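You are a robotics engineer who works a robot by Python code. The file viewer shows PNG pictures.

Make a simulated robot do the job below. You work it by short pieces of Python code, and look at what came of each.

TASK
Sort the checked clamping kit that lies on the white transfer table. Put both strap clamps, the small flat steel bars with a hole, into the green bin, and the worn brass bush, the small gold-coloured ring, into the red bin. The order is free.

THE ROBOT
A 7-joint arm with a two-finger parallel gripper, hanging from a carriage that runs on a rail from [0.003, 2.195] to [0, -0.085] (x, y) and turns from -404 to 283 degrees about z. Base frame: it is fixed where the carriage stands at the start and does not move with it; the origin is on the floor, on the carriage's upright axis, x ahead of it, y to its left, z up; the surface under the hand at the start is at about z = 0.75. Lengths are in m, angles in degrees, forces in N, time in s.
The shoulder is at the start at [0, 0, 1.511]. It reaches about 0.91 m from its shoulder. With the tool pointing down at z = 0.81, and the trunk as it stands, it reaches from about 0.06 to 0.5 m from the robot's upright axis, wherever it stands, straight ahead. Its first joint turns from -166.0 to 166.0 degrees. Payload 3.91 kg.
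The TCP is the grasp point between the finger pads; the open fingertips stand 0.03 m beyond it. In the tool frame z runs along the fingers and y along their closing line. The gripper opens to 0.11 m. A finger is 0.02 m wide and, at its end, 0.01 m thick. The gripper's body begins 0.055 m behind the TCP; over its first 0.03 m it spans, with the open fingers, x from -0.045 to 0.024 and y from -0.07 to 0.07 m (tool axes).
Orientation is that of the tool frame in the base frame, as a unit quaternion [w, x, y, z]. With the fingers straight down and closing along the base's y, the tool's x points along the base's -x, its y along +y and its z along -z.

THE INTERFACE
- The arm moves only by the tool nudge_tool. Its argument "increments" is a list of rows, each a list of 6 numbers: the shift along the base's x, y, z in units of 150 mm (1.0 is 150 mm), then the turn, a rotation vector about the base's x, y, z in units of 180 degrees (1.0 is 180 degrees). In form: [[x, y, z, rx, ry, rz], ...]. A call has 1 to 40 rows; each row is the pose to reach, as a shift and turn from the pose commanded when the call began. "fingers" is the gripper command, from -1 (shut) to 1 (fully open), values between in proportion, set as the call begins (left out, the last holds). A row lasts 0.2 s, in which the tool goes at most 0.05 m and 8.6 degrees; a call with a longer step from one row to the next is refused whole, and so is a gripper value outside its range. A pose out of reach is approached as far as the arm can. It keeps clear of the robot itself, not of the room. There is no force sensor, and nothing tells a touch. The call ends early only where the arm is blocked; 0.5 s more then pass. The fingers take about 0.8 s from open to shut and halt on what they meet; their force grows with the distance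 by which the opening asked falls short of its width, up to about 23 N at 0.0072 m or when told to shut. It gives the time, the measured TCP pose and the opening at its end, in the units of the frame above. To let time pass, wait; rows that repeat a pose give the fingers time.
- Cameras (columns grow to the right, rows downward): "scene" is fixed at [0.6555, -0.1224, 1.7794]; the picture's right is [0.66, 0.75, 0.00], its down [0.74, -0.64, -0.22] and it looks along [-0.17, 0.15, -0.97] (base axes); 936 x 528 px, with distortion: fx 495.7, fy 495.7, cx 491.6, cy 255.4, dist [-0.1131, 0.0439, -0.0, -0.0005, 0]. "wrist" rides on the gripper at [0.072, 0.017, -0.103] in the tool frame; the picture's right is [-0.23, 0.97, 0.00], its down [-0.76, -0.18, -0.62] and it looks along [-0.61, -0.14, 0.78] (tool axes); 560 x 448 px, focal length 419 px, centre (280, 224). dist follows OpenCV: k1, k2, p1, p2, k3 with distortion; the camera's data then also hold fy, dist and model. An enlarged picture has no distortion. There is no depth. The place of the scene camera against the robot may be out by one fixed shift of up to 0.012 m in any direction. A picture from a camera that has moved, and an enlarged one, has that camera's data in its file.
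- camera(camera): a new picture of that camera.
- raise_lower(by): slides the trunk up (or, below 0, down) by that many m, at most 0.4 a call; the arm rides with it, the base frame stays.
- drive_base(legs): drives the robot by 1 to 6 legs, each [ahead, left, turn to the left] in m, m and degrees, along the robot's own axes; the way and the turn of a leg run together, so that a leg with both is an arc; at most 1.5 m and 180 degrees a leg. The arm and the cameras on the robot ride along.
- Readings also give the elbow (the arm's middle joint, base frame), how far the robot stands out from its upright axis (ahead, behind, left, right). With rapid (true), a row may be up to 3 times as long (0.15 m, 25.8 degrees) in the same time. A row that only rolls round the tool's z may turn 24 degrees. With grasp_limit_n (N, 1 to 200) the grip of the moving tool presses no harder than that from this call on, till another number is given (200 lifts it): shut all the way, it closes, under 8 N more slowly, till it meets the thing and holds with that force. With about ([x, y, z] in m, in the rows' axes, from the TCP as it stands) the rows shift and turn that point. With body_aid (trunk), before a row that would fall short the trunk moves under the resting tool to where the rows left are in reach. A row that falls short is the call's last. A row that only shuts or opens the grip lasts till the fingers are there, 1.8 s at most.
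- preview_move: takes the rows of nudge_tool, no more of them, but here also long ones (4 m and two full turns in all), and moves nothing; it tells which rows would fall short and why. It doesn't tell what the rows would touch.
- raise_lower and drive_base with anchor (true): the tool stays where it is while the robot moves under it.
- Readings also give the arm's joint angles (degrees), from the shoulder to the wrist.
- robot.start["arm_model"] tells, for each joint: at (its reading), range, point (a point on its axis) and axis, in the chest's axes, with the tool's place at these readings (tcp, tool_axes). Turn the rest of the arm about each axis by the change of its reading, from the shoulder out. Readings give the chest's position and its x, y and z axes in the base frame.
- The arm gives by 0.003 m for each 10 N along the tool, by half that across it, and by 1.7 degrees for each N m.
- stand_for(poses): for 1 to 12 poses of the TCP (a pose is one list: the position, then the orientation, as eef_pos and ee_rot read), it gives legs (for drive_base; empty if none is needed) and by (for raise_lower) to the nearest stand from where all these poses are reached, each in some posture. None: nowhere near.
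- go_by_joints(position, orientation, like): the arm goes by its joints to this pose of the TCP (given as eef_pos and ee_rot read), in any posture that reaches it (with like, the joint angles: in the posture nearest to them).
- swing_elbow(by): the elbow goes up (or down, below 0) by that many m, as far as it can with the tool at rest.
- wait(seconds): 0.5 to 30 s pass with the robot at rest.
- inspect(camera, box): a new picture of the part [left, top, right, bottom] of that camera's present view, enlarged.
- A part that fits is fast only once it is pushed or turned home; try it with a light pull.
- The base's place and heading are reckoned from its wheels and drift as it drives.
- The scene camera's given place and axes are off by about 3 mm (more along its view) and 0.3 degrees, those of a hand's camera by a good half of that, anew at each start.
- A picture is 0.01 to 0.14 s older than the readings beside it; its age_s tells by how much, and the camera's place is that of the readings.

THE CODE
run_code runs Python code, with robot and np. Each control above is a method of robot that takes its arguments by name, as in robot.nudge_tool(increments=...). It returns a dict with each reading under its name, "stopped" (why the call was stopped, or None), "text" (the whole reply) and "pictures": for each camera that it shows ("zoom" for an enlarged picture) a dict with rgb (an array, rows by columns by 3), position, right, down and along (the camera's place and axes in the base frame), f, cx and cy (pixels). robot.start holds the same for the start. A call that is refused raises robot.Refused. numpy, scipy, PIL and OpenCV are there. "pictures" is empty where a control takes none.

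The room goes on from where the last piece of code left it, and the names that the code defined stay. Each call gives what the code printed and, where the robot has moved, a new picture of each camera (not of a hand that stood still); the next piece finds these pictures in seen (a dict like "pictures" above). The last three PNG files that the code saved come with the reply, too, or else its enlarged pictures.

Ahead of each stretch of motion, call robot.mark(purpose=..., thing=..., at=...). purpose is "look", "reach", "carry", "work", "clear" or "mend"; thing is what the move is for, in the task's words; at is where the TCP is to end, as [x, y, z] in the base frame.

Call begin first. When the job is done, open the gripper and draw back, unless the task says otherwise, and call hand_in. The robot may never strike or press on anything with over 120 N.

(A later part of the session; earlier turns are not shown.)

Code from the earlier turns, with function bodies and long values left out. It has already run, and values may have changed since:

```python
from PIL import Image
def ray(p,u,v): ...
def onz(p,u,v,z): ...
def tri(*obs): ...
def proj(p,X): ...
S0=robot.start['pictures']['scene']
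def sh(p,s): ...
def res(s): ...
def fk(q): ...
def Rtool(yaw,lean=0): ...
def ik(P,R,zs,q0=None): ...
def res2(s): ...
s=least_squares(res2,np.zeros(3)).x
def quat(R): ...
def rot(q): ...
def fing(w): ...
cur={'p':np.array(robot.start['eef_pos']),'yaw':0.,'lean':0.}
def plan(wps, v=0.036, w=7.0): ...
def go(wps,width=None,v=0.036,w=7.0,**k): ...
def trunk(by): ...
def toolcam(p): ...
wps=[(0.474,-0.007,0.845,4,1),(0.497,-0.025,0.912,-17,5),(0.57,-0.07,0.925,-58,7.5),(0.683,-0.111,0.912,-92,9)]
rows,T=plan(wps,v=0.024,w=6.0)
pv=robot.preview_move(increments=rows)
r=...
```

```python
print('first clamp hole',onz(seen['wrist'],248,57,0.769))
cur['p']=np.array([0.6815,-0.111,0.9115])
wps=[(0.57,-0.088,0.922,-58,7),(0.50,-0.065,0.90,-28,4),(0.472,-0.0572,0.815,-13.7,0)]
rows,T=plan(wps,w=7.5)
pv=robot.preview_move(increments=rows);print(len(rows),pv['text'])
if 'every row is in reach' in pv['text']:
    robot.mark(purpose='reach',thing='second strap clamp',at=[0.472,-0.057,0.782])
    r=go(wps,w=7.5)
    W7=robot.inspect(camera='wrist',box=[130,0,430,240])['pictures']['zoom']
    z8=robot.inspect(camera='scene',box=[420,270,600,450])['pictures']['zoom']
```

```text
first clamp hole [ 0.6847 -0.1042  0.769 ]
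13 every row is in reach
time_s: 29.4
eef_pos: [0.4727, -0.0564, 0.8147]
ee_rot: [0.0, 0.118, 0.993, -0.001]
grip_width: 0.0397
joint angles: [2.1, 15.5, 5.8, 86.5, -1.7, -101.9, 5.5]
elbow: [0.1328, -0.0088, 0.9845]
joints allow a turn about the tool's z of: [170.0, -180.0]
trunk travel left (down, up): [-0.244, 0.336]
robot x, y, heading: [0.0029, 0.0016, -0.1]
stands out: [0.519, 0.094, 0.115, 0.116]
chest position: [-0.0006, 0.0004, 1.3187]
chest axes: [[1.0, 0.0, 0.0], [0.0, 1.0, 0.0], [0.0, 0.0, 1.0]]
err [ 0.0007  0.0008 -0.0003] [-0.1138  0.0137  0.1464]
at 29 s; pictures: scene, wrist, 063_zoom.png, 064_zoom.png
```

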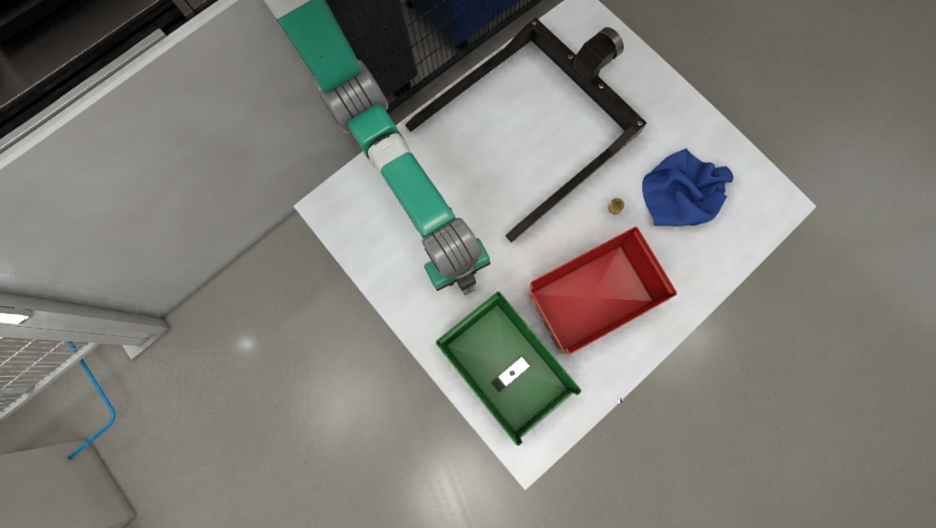

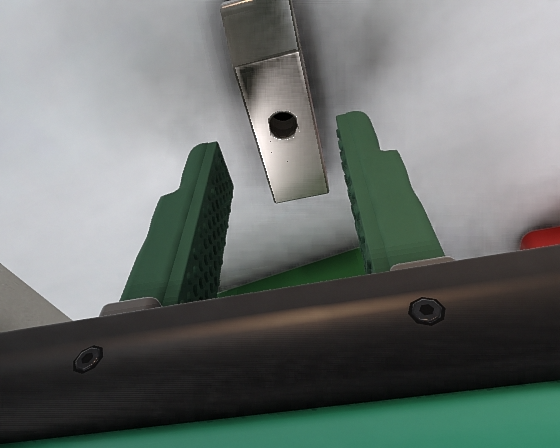

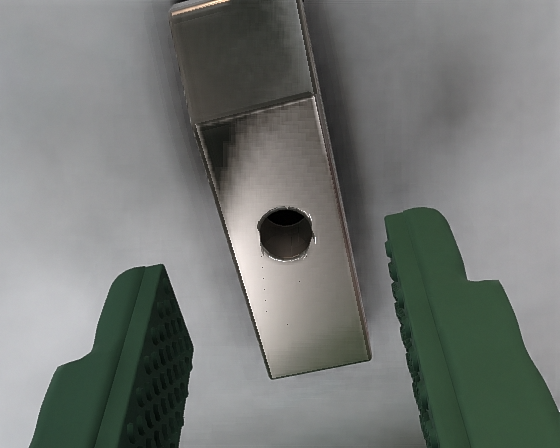

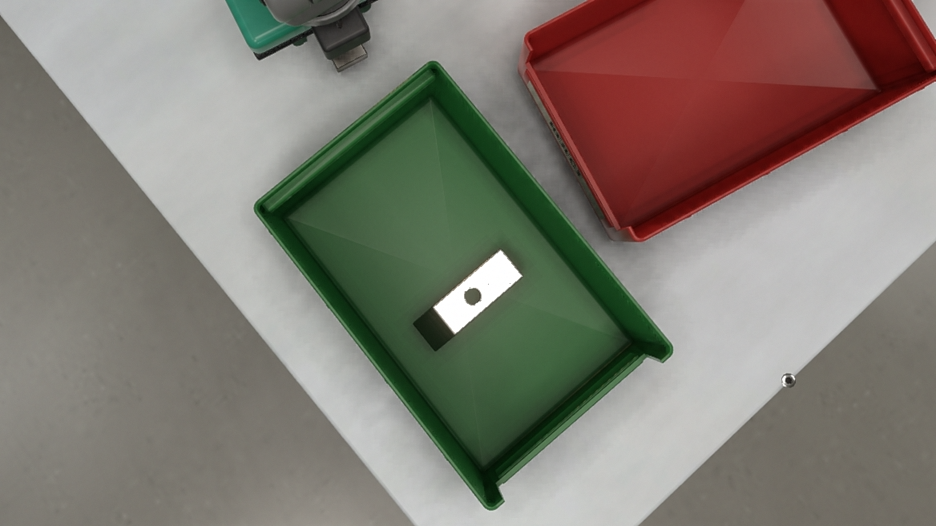

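```python
G7=toolcam(W7);zt=0.0515
print('hole',onz(G7,286,234,zt),'bevel',(onz(G7,193,123,zt)+onz(G7,315,93,zt))/2,'end',(onz(G7,271,379,zt)+onz(G7,370,359,zt))/2)
z8s=sh(z8,s)
print('B in bin',np.array([onz(z8s,*q,0.769) for q in [(414,325),(501,250),(522,276),(436,351),(473,296)]]))
print('ledge',np.array([onz(z8s,*q,0.86) for q in [(276,221),(432,82)]]),'floor',np.array([onz(z8s,*q,0.753) for q in [(287,217),(431,100)]]))
lz=robot.inspect(camera='scene',box=[430,285,520,355])['pictures']['zoom']
```

```text
hole [0.0009 0.0017 0.0515] bevel [0.0277 0.0013 0.0515] end [-0.035   0.0018  0.0515]
B in bin [[ 0.6764 -0.1537  0.769 ]
 [ 0.6781 -0.0739  0.769 ]
 [ 0.7011 -0.0747  0.769 ]
 [ 0.6996 -0.1537  0.769 ]
 [ 0.6887 -0.1097  0.769 ]]
ledge [[ 0.5671 -0.1766  0.86  ]
 [ 0.5653 -0.0413  0.86  ]] floor [[ 0.56   -0.1736  0.753 ]
 [ 0.5645 -0.0398  0.753 ]]
at 29 s; pictures: 066_zoom.png
```

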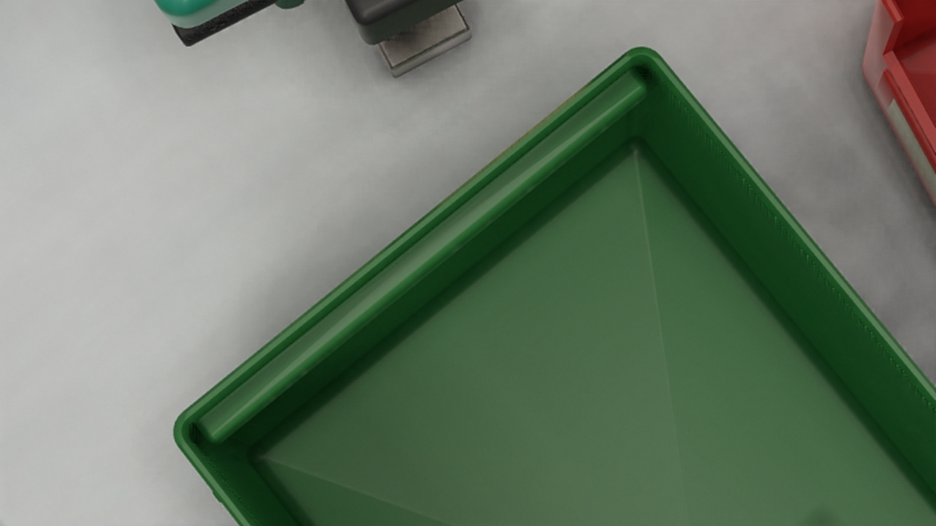

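```python
r=go([(0.4712,-0.0567,0.7825,-13.5,0)],v=0.025)
r=robot.nudge_tool(increments=[[0]*6],fingers=-1);print(r['grip_width'],r['stopped'])
if r['stopped'] is None and 0.022<r['grip_width']<0.027:
    robot.mark(purpose='carry',thing='second strap clamp to the green bin',at=[0.638,-0.109,0.787])
    zs=[0.002,0.006,0.012,0.021,0.032]
    r=robot.nudge_tool(increments=[[0,0,z/0.15,0,0,0] for z in zs],fingers=-1);print(r['eef_pos'],r['grip_width'],r['stopped'])
    cur['p']=cur['p']+[0,0,zs[-1]]
    if r['stopped'] is None and r['grip_width']>0.022:
        wps=[(0.476,-0.059,0.855,-16,2),(0.498,-0.068,0.912,-32,5),(0.565,-0.091,0.922,-64,3.5),(0.638,-0.109,0.912,-92,0)]
        rows,T=plan(wps,v=0.024,w=6.0)
        pv=robot.preview_move(increments=rows);print(len(rows),pv['text'])
        if 'every row is in reach' in pv['text']:
            r=go(wps,v=0.024,w=6.0)
            z9=robot.inspect(camera='scene',box=[420,270,600,450])['pictures']['zoom']
```

```text
time_s: 30.4
eef_pos: [0.4713, -0.0567, 0.7841]
ee_rot: [0.0, 0.119, 0.993, -0.001]
grip_width: 0.0397
joint angles: [2.2, 15.0, 5.9, 81.9, -1.6, -96.8, 5.6]
elbow: [0.1297, -0.0064, 0.9842]
joints allow a turn about the tool's z of: [170.0, -180.0]
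trunk travel left (down, up): [-0.244, 0.336]
robot x, y, heading: [0.0029, 0.0016, -0.1]
stands out: [0.518, 0.094, 0.115, 0.117]
chest position: [-0.0006, 0.0004, 1.3187]
chest axes: [[1.0, 0.0, 0.0], [0.0, 1.0, 0.0], [0.0, 0.0, 1.0]]
err [0.0001 0.     0.0016] [-0.1138  0.0135 -0.1673]
0.0246 None
[0.4703, -0.0561, 0.8132] 0.0246 None
17 every row is in reach
time_s: 36.3
eef_pos: [0.6368, -0.1087, 0.9121]
ee_rot: [-0.001, 0.718, 0.696, 0.002]
grip_width: 0.0246
joint angles: [2.7, 52.0, 18.6, 43.9, -14.4, -94.3, 76.4]
elbow: [0.2992, -0.0293, 1.1271]
joints allow a turn about the tool's z of: [100.0, -260.0]
trunk travel left (down, up): [-0.244, 0.336]
robot x, y, heading: [0.0029, 0.0016, -0.1]
stands out: [0.694, 0.094, 0.115, 0.157]
chest position: [-0.0009, 0.0004, 1.3187]
chest axes: [[1.0, 0.0, -0.0003], [0.0, 1.0, 0.0], [0.0003, 0.0, 1.0]]
err [-0.0012  0.0003  0.0001] [ 0.2416 -0.0853  0.2172]
at 36 s; pictures: scene, wrist, 072_zoom.png
```

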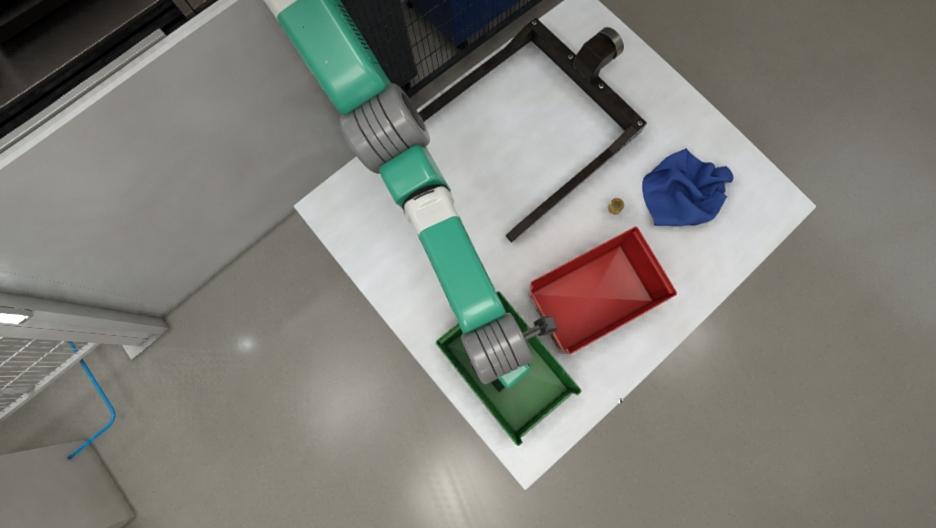

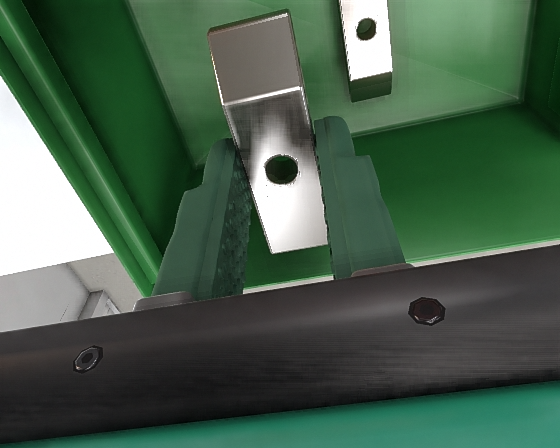

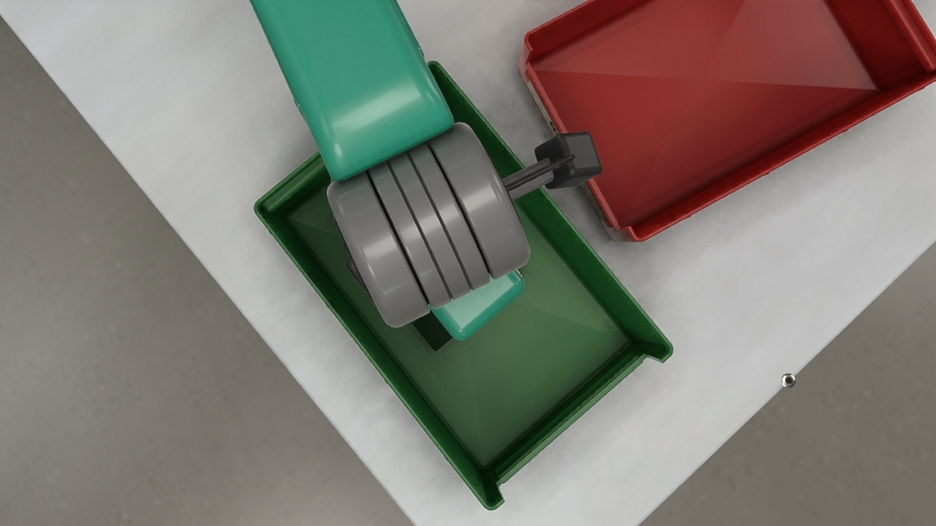

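```python
W8=seen['wrist'];P=np.array(r['eef_pos'])
for z in (0.85,0.865):print('ledge',onz(W8,18,0,z)-P,onz(W8,160,262,z)-P)
print('clamp1',onz(W8,339,0,.769)-P,onz(W8,349,81,.769)-P)
print('body corners',onz(sh(z9,s),462,340,0.975)-P,onz(sh(z9,s),522,287,0.975)-P)
print(toolcam(W8) and onz(toolcam(W8),282,169,0.019))
```

```text
ledge [-0.0779  0.067  -0.0621] [-0.0841 -0.0635 -0.0621]
ledge [-0.069   0.0674 -0.0471] [-0.0747 -0.0513 -0.0471]
clamp1 [ 0.0382  0.0209 -0.1431] [ 0.0364 -0.0231 -0.1431]
body corners [ 0.0588 -0.0264  0.0629] [0.0594 0.0178 0.0629]
[0.0006 0.0009 0.019 ]
at 36 s; pictures: none, as the robot has not moved
```

```python
r=trunk(-0.123)
if r['stopped'] is None and r['grip_width']>0.022 and r['eef_pos'][2]<0.793:
    robot.mark(purpose='clear',thing='second strap clamp in the green bin',at=[0.638,-0.109,0.915])
    r=robot.nudge_tool(increments=[[0]*6],fingers=fing(0.033));print(r['text'])
bz=robot.inspect(camera='scene',box=[590,185,642,225])['pictures']['zoom']
```

```text
time_s: 38.4
eef_pos: [0.6382, -0.108, 0.7891]
ee_rot: [-0.001, 0.718, 0.696, 0.002]
grip_width: 0.0246
joint angles: [2.4, 52.2, 19.6, 43.2, -15.2, -93.6, 76.1]
elbow: [0.3017, -0.027, 1.0104]
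trunk travel left (down, up): [-0.121, 0.459]
robot x, y, heading: [0.0029, 0.0016, -0.1]
stands out: [0.694, 0.094, 0.115, 0.157]
chest position: [0.0009, 0.0002, 1.1997]
chest axes: [[1.0, 0.0, 0.0], [0.0, 1.0, 0.0], [0.0, 0.0, 1.0]]
time_s: 38.9
eef_pos: [0.6377, -0.1091, 0.7896]
ee_rot: [-0.001, 0.718, 0.696, 0.002]
grip_width: 0.0326
joint angles: [2.5, 52.4, 19.6, 42.9, -15.2, -93.5, 76.1]
elbow: [0.3005, -0.0272, 1.0106]
joints allow a turn about the tool's z of: [100.0, -260.0]
trunk travel left (down, up): [-0.121, 0.459]
robot x, y, heading: [0.0029, 0.0016, -0.1]
stands out: [0.695, 0.094, 0.115, 0.158]
chest position: [0.0009, 0.0002, 1.1998]
chest axes: [[1.0, 0.0, 0.0], [0.0, 1.0, 0.0], [0.0, 0.0, 1.0]]
at 39 s; pictures: scene, wrist, 076_zoom.png
```

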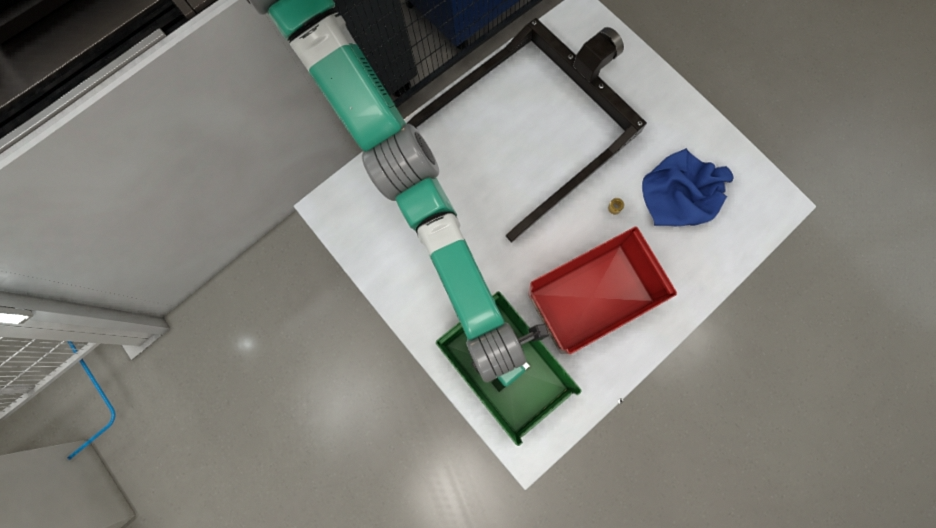

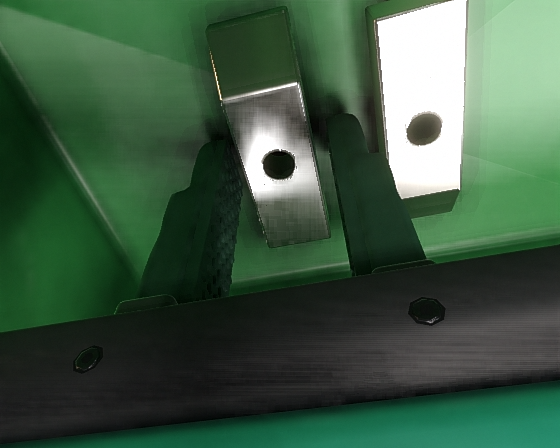

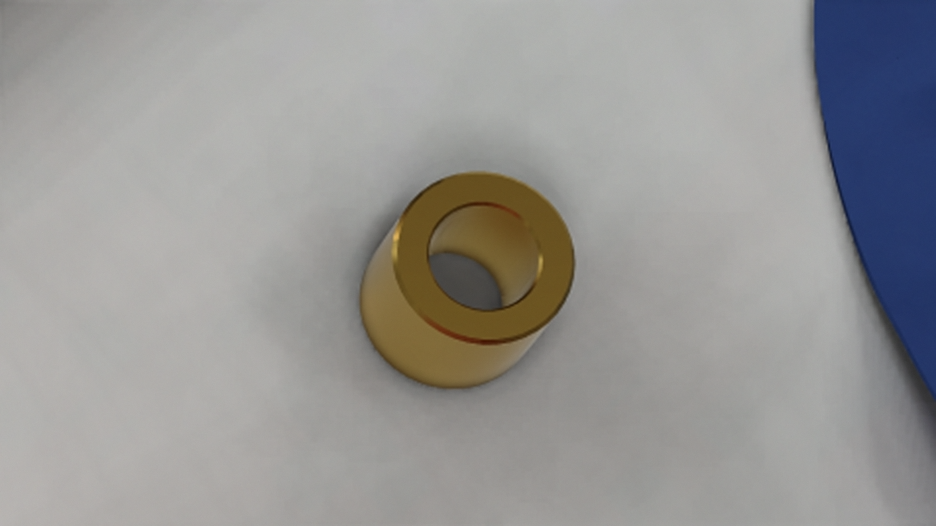

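```python
bzs=sh(bz,s)
for z in (0.77,0.775,0.78):print(z,onz(bzs,484,257,z))
print('bottom',onz(bzs,450,304,0.75),'dia',np.linalg.norm(onz(bzs,393,257,.775)-onz(bzs,575,257,.775)))
cur['p']=np.array([0.638,-0.1087,0.7893])
up=[(0.639,-0.1087,0.83,-92,0),(0.644,-0.106,0.91,-90,1)]
over=[(0.651,-0.03,0.922,-68,2),(0.638,0.12,0.922,-38,2),(0.592,0.262,0.908,-17,1),(0.574,0.296,0.835,-13,0)]
keep=dict(cur)
rows,T=plan(up+over,w=7.5)
q=np.array(r['joint angles'])
for a in T:
    q,e,el=ik(a[:3],Rtool(a[3],a[4]),1.1998,q);print(a,q,e,el)
print(robot.preview_move(increments=rows)['text'])
```

```text
0.77 [0.5724 0.299  0.77  ]
0.775 [0.5728 0.2969 0.775 ]
0.78 [0.5732 0.2947 0.78  ]
bottom [0.573  0.2973 0.75  ] dia 0.03023259578816936
[  0.6383  -0.1087   0.8069 -92.       0.    ] [  9.7  51.4  -0.   45.7  -0.  -97.   82.3] 0.0 [ 0.2968 -0.0506  1.0071]
[  0.6395  -0.1086   0.8422 -91.9523   0.038 ] [   9.6   52.2   -0.    49.9    0.  -102.1   82.3] 0.0 [ 0.2996 -0.0509  1.0115]
[  0.6412  -0.108    0.8774 -91.4428   0.3843] [   9.6   53.6    0.    53.2    0.1 -106.4   81.9] 0.0 [ 0.304  -0.0513  1.0188]
[  0.6445  -0.1049   0.9115 -89.5137   1.0834] [   9.3   55.4   -0.    55.5    0.2 -109.8   80.3] 0.0 [ 0.3099 -0.0508  1.0289]
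[  0.648   -0.0817   0.9183 -82.1892   1.5927] [   7.3   55.4    0.    56.6    0.2 -110.4   75. ] 0.0 [ 0.3116 -0.0397  1.029 ]
[  0.6501  -0.056    0.921  -74.8514   1.8801] [   5.    55.3   -0.    57.4    0.2 -110.8   69.9] 0.0 [ 0.3123 -0.0272  1.028 ]
[  0.651   -0.028    0.922  -67.5092   2.    ] [   2.5   55.     0.    58.     0.1 -111.    65.1] 0.0 [ 0.3125 -0.0136  1.0267]
[  0.6499   0.0041   0.922  -60.1657   2.    ] [  -0.4   54.7   -0.    58.7   -0.  -111.4   60.5] 0.0 [0.3117 0.0019 1.0248]
[  0.6473   0.0389   0.922  -52.9262   2.    ] [  -3.5   54.4   -0.    59.3   -0.1 -111.7   56.4] 0.0 [0.3102 0.0188 1.0232]
[  0.6438   0.074    0.922  -46.1776   2.    ] [  -6.6   54.3   -0.    59.5   -0.2 -111.8   52.7] 0.0 [0.3085 0.0358 1.0227]
[  0.6395   0.109    0.922  -39.8878   2.    ] [  -9.8   54.4    0.    59.2   -0.4 -111.6   49.5] 0.0 [0.3065 0.0528 1.0235]
[  0.6335   0.1437   0.9216 -34.1063   1.962 ] [ -12.9   54.6    0.    58.7   -0.5 -111.4   46.8] 0.0 [0.3038 0.0697 1.0247]
[  0.6242   0.1777   0.9201 -28.847    1.8081] [ -16.    54.5   -0.    58.6   -0.5 -111.4   44.7] 0.0 [0.2992 0.086  1.0241]
[  0.6128   0.2109   0.9172 -23.961    1.57  ] [ -19.2   54.4    0.    58.5   -0.6 -111.4   42.9] 0.0 [0.2936 0.1019 1.0232]
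[  0.6001   0.2434   0.9126 -19.4268   1.2494] [ -22.2   54.2    0.    58.    -0.5 -111.    41.5] 0.0 [0.2873 0.1174 1.0223]
[  0.5872   0.2724   0.8995 -15.6927   0.8048] [ -25.    53.7    0.    56.7   -0.4 -109.7   40.6] 0.0 [0.2799 0.1305 1.0197]
[  0.5797   0.2873   0.8687 -13.8724   0.3959] [ -26.4   52.4    0.    53.9   -0.2 -106.    40.2] 0.0 [0.2729 0.1355 1.0128]
[  0.5757   0.2939   0.8452 -13.1788   0.1215] [ -27.1   51.6    0.    51.5   -0.1 -103.    40.2] 0.0 [0.269  0.1374 1.0085]
[  0.574   0.296   0.835 -13.      0.   ] [ -27.3   51.3   -0.    50.4   -0.  -101.7   40.3] 0.0 [0.2675 0.1379 1.0069]
every row is in reach
at 39 s; pictures: scene, wrist
```

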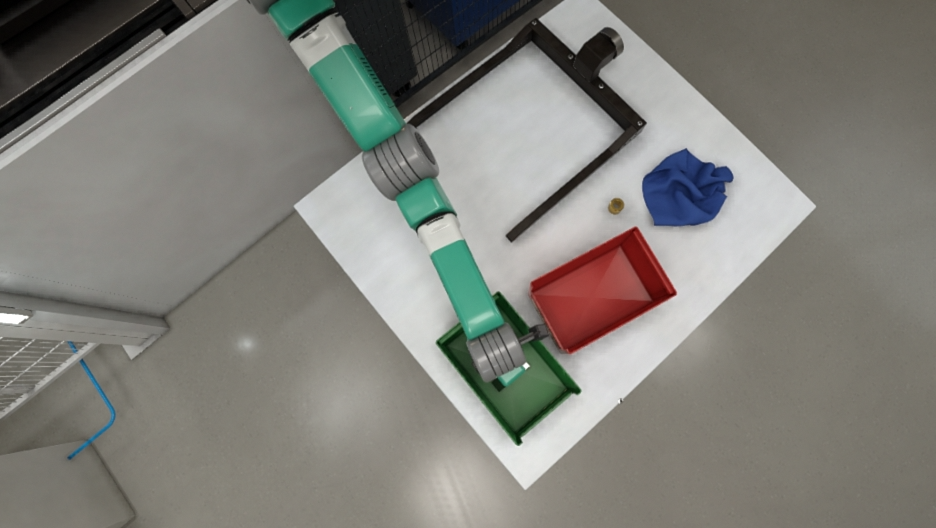

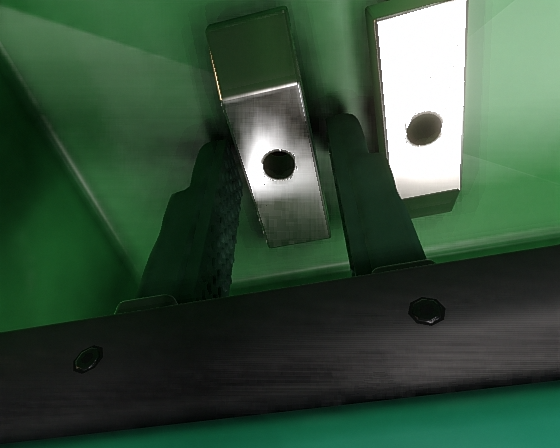

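```python
r=go([(0.639,-0.1087,0.83,-92,0),(0.644,-0.107,0.912,-91,1)])
if r['stopped'] is None and r['eef_pos'][2]>0.905:
    robot.mark(purpose='reach',thing='worn brass bush',at=[0.574,0.297,0.786])
    r=go(over,width=0.055,w=7.5)
    W9=robot.inspect(camera='wrist',box=[160,20,410,220])['pictures']['zoom']
```

```text
time_s: 40.6
eef_pos: [0.6423, -0.1079, 0.9105]
ee_rot: [0.006, 0.712, 0.702, 0.007]
grip_width: 0.0326
joint angles: [1.1, 56.4, 18.5, 55.8, -15.9, -109.0, 73.6]
elbow: [0.3165, -0.0163, 1.0317]
joints allow a turn about the tool's z of: [110.0, -270.0]
trunk travel left (down, up): [-0.121, 0.459]
robot x, y, heading: [0.0029, 0.0016, -0.1]
stands out: [0.699, 0.094, 0.115, 0.156]
chest position: [0.0008, 0.0002, 1.1997]
chest axes: [[1.0, 0.0, -0.0001], [0.0, 1.0, 0.0], [0.0001, 0.0, 1.0]]
err [-0.0017 -0.0009 -0.0015] [ 0.0702 -0.0541  0.1902]
time_s: 44.2
eef_pos: [0.5738, 0.2969, 0.8343]
ee_rot: [-0.001, 0.112, 0.994, 0.001]
grip_width: 0.0542
joint angles: [-28.4, 51.3, 2.5, 50.5, -1.9, -101.8, 39.4]
elbow: [0.2662, 0.144, 1.0044]
joints allow a turn about the tool's z of: [140.0, -230.0]
trunk travel left (down, up): [-0.121, 0.459]
robot x, y, heading: [0.0029, 0.0016, -0.1]
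stands out: [0.625, 0.1, 0.356, 0.096]
chest position: [0.0008, 0.0002, 1.1997]
chest axes: [[1.0, 0.0, -0.0001], [0.0, 1.0, 0.0], [0.0001, 0.0, 1.0]]
err [-0.0002  0.0009 -0.0007] [0.1268 0.1009 0.1425]
at 44 s; pictures: scene, wrist, 082_zoom.png
```

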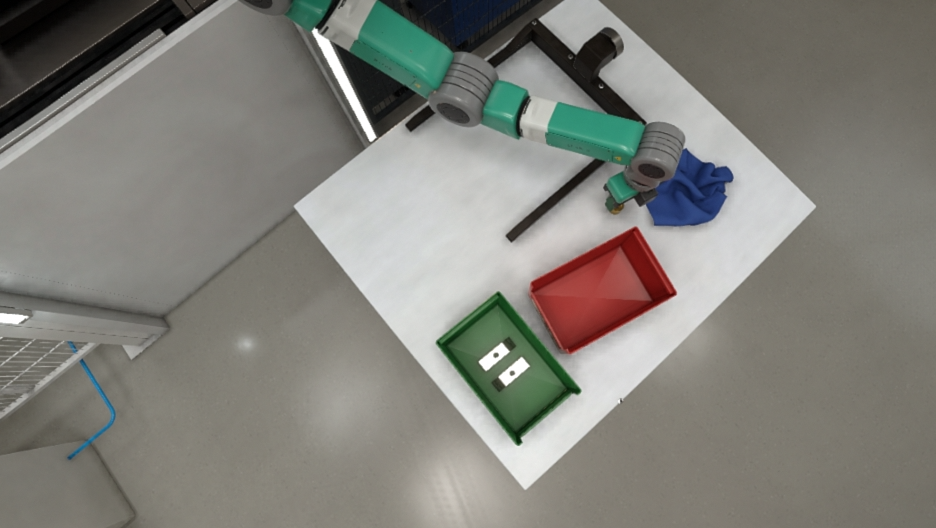

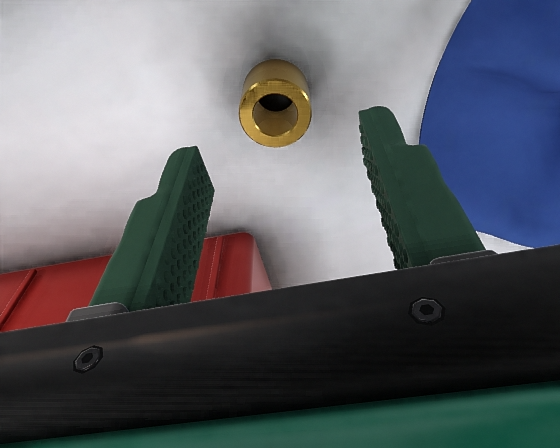

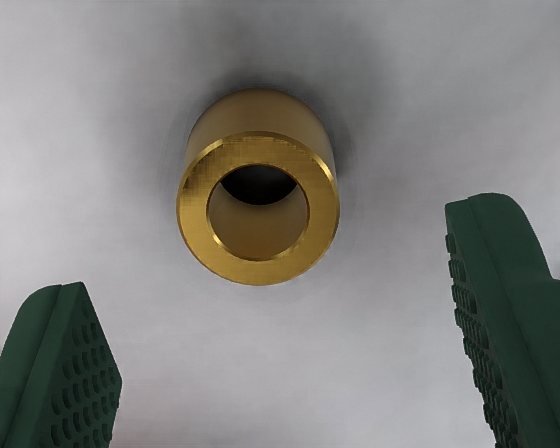

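```python
G9=toolcam(W9)
for zt in (0.056,0.058,0.06,0.062):
    print(zt,onz(G9,258.5,212,zt),np.linalg.norm(onz(G9,177,208,zt)-onz(G9,340,208,zt)))
print(onz(W9,258.5,212,.775),tri((W9,258.5,212),(bzs,484,257)))
print('red corner',onz(seen['wrist'],252,233,0.75))
```

```text
0.056 [ 0.0041 -0.0008  0.056 ] 0.02913488563148444
0.058 [ 0.0033 -0.001   0.058 ] 0.029501362180308147
0.06 [ 0.0024 -0.0013  0.06  ] 0.029867838729131835
0.062 [ 0.0016 -0.0015  0.062 ] 0.03023431527795554
[0.5712 0.2968 0.775 ] (array([0.5722, 0.297 , 0.7738]), [0.0006, 0.0006])
red corner [0.6406 0.2467 0.75  ]
at 44 s; pictures: none, as the robot has not moved
```

```python
r=go([(0.5725,0.2948,0.785,-13,0)],v=0.025)
r=robot.nudge_tool(increments=[[0]*6],fingers=-1);print(r['grip_width'],r['stopped'])
if r['stopped'] is None and 0.026<r['grip_width']<0.032:
    robot.mark(purpose='carry',thing='worn brass bush to the red bin',at=[0.653,0.107,0.790])
    zs=[0.002,0.006,0.013,0.023,0.035]
    r=robot.nudge_tool(increments=[[0,0,z/0.15,0,0,0] for z in zs],fingers=-1);print(r['eef_pos'],r['grip_width'],r['stopped'])
    cur['p']=cur['p']+[0,0,zs[-1]]
    if r['stopped'] is None and r['grip_width']>0.026:
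        wps=[(0.577,0.288,0.875,-13,0.5),(0.592,0.258,0.924,-13,1.5),(0.632,0.17,0.926,-13,1.5),(0.653,0.107,0.89,-13,0)]
        rows,T=plan(wps,v=0.028)
        pv=robot.preview_move(increments=rows);print(len(rows),pv['text'])
        if 'every row is in reach' in pv['text']:
            r=go(wps,v=0.028)
            z10=robot.inspect(camera='scene',box=[515,215,690,365])['pictures']['zoom']
```

```text
time_s: 45.4
eef_pos: [0.572, 0.2951, 0.7845]
ee_rot: [0.0, 0.112, 0.994, 0.001]
grip_width: 0.0542
joint angles: [-28.3, 50.1, 2.5, 44.4, -1.9, -94.5, 39.5]
elbow: [0.2611, 0.1411, 0.9987]
joints allow a turn about the tool's z of: [140.0, -220.0]
trunk travel left (down, up): [-0.121, 0.459]
robot x, y, heading: [0.0029, 0.0016, -0.1]
stands out: [0.623, 0.1, 0.355, 0.096]
chest position: [0.0009, 0.0003, 1.1997]
chest axes: [[1.0, 0.0, 0.0], [0.0, 1.0, 0.0001], [0.0, -0.0001, 1.0]]
err [-0.0005  0.0003 -0.0005] [ 0.1138 -0.013   0.1425]
0.0292 None
[0.571, 0.2948, 0.8199] 0.0292 None
13 every row is in reach
time_s: 50.9
eef_pos: [0.6527, 0.1067, 0.8889]
ee_rot: [0.001, 0.111, 0.994, 0.0]
grip_width: 0.0292
joint angles: [-10.4, 57.3, 2.7, 48.2, -2.4, -105.3, 21.1]
elbow: [0.3129, 0.057, 1.0392]
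joints allow a turn about the tool's z of: [160.0, -210.0]
trunk travel left (down, up): [-0.121, 0.459]
robot x, y, heading: [0.0029, 0.0016, -0.1]
stands out: [0.701, 0.094, 0.167, 0.094]
chest position: [0.0009, 0.0002, 1.1997]
chest axes: [[1.0, 0.0, 0.0], [0.0, 1.0, 0.0], [0.0, 0.0, 1.0]]
err [-0.0003 -0.0003 -0.0011] [-0.013  -0.1138  0.2564]
at 51 s; pictures: scene, wrist, 089_zoom.png
```

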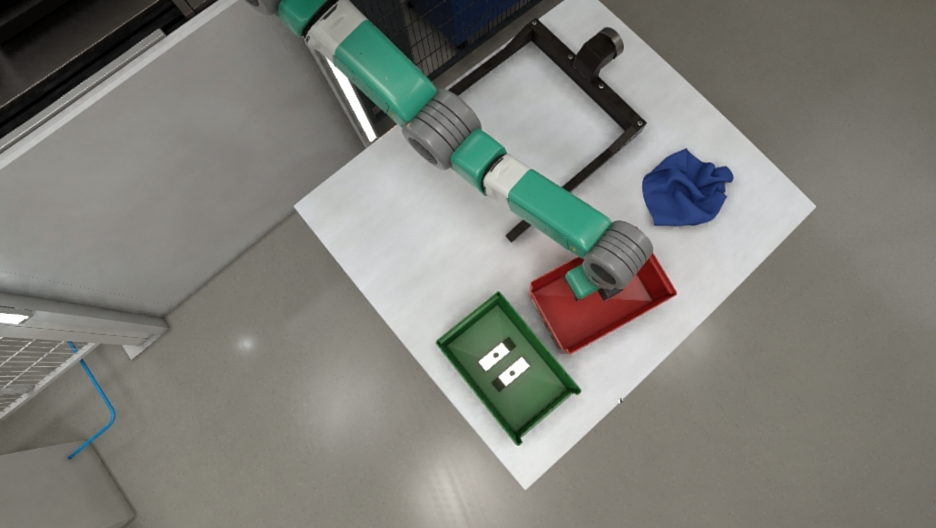

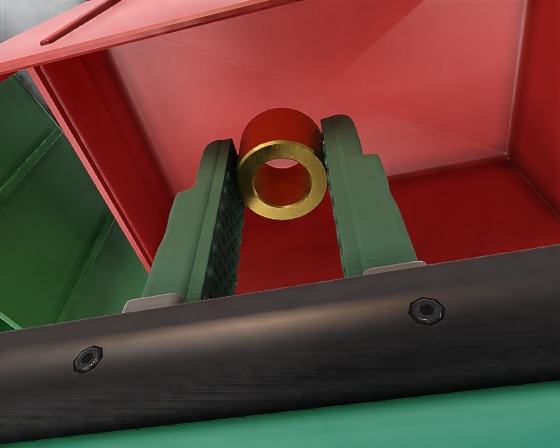

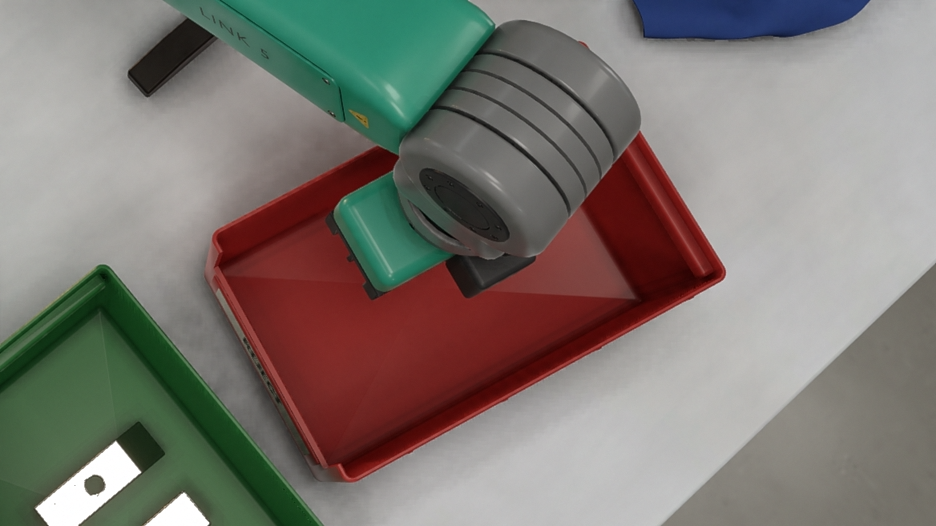

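```python
wps=[(0.653,0.107,0.7905,-13,0)]
rows,T=plan(wps,v=0.024)
pv=robot.preview_move(increments=rows);print(len(rows),pv['text'])
if 'every row is in reach' in pv['text']:
    r=go(wps,v=0.024)
    Image.fromarray(robot.camera(camera='wrist')['pictures']['wrist']['rgb']).save('pre.png')
    if r['stopped'] is None and r['eef_pos'][2]<0.794:
        robot.mark(purpose='clear',thing='worn brass bush in the red bin',at=[0.60,0.10,0.96])
        r=robot.nudge_tool(increments=[[0]*6],fingers=fing(0.055));print(r['grip_width'],r['stopped'])
for wps in ([(0.653,0.107,0.84,-13,0),(0.654,0.107,0.93,-13,2),(0.65,0.107,0.98,-13,8)],):
    rows,T=plan(wps);print(robot.preview_move(increments=rows)['text'])
```

```text
6 every row is in reach
time_s: 52.5
eef_pos: [0.6533, 0.1064, 0.791]
ee_rot: [0.001, 0.112, 0.994, 0.0]
grip_width: 0.0292
joint angles: [-10.2, 56.3, 2.7, 33.7, -2.3, -89.8, 21.5]
elbow: [0.3139, 0.0531, 1.0331]
joints allow a turn about the tool's z of: [160.0, -200.0]
trunk travel left (down, up): [-0.121, 0.459]
robot x, y, heading: [0.0029, 0.0016, -0.1]
stands out: [0.7, 0.094, 0.167, 0.094]
chest position: [0.0009, 0.0002, 1.1997]
chest axes: [[1.0, 0.0, 0.0], [0.0, 1.0, 0.0], [0.0, 0.0, 1.0]]
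err [ 0.0003 -0.0006  0.0005] [-0.013  -0.1138  0.1425]
0.0551 None
every row is in reach
at 53 s; pictures: scene, wrist, pre.png
```

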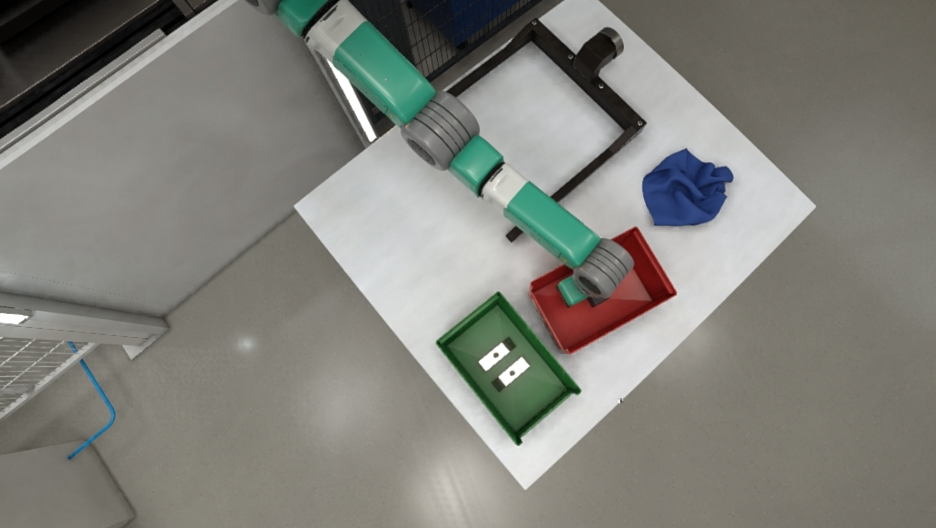

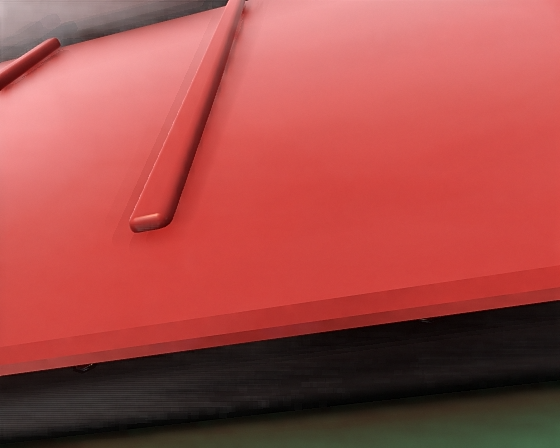

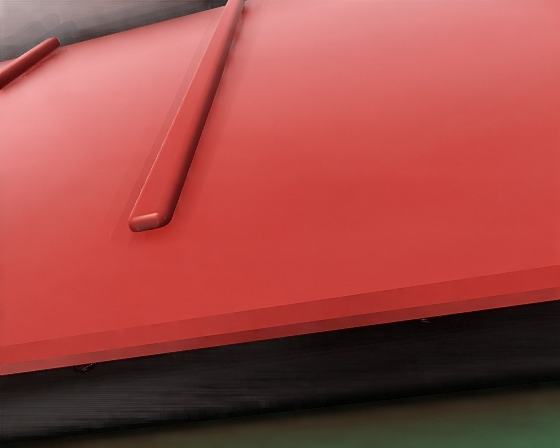

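```python
robot.mark(purpose='clear',thing='worn brass bush in the red bin',at=[0.65,0.107,0.98])
r=go([(0.653,0.107,0.84,-13,0),(0.654,0.107,0.93,-13,2),(0.65,0.107,0.98,-13,8)],width=0.11)
zf=robot.inspect(camera='scene',box=[420,215,700,455])['pictures']['zoom']
Sf=robot.camera(camera='scene')['pictures']['scene']
Image.fromarray(zf['rgb']).save('final.png')
Image.fromarray(np.clip(np.abs(Sf['rgb'].astype(int)-S0['rgb'].astype(int))*3,0,255).astype(np.uint8)).save('diff.png')
```

```text
time_s: 55.0
eef_pos: [0.6497, 0.1077, 0.9801]
ee_rot: [0.068, 0.111, 0.991, 0.009]
grip_width: 0.1096
joint angles: [-10.8, 56.6, 1.9, 64.9, -3.1, -113.7, 21.0]
elbow: [0.3142, 0.0613, 1.0339]
joints allow a turn about the tool's z of: [170.0, -220.0]
trunk travel left (down, up): [-0.121, 0.459]
robot x, y, heading: [0.0029, 0.0016, -0.1]
stands out: [0.689, 0.094, 0.178, 0.094]
chest position: [0.001, 0.0003, 1.1997]
chest axes: [[1.0, 0.0, 0.0001], [0.0, 1.0, 0.0001], [-0.0001, -0.0001, 1.0]]
err [-0.0003  0.0007  0.0001] [0.1271 0.1314 0.227 ]
at 55 s; pictures: scene, wrist, final.png, diff.png
```

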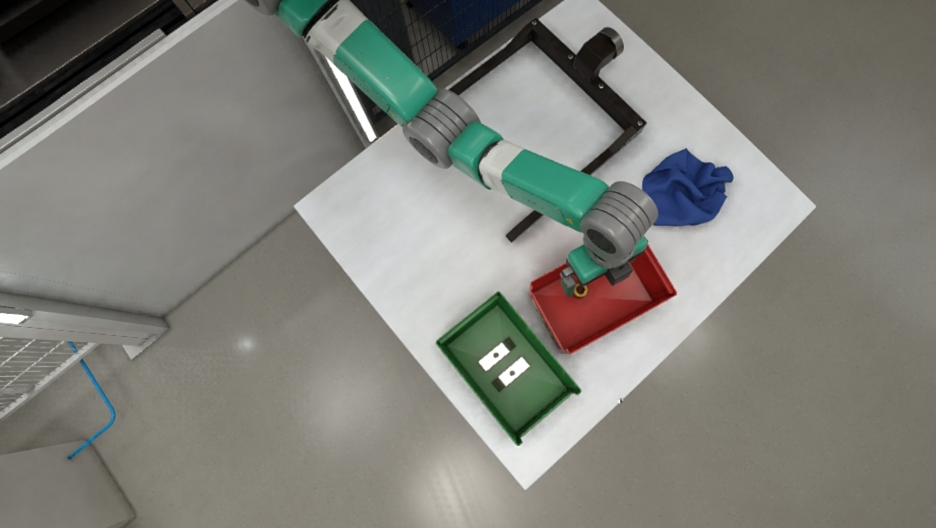

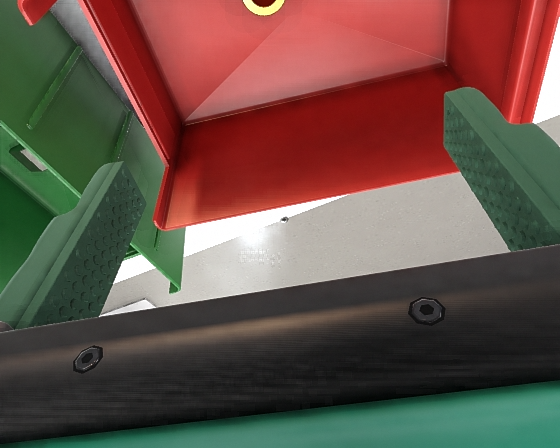

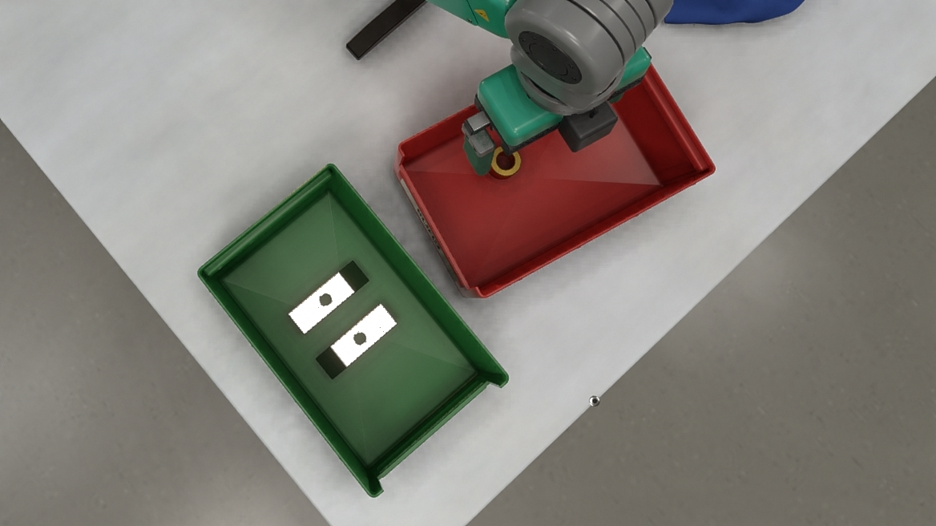

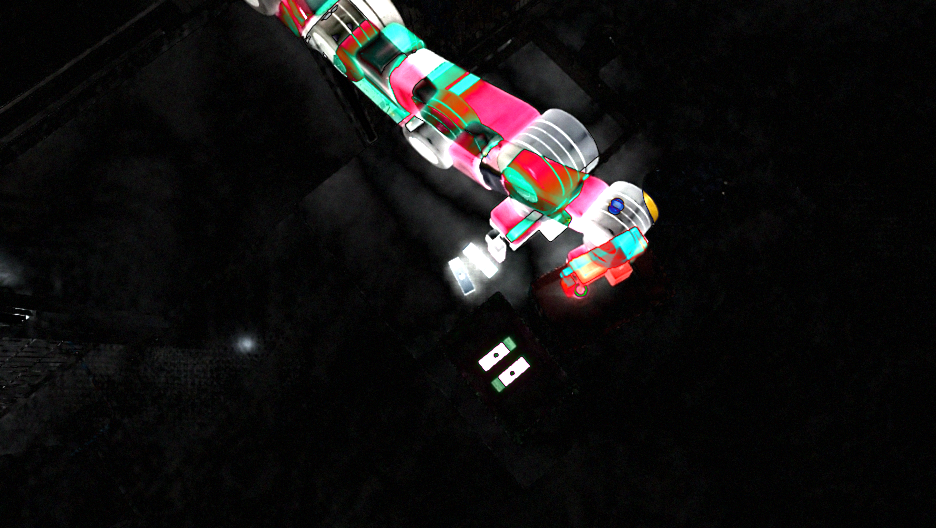

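Request:
hand_in()

```text
Handed in.
```

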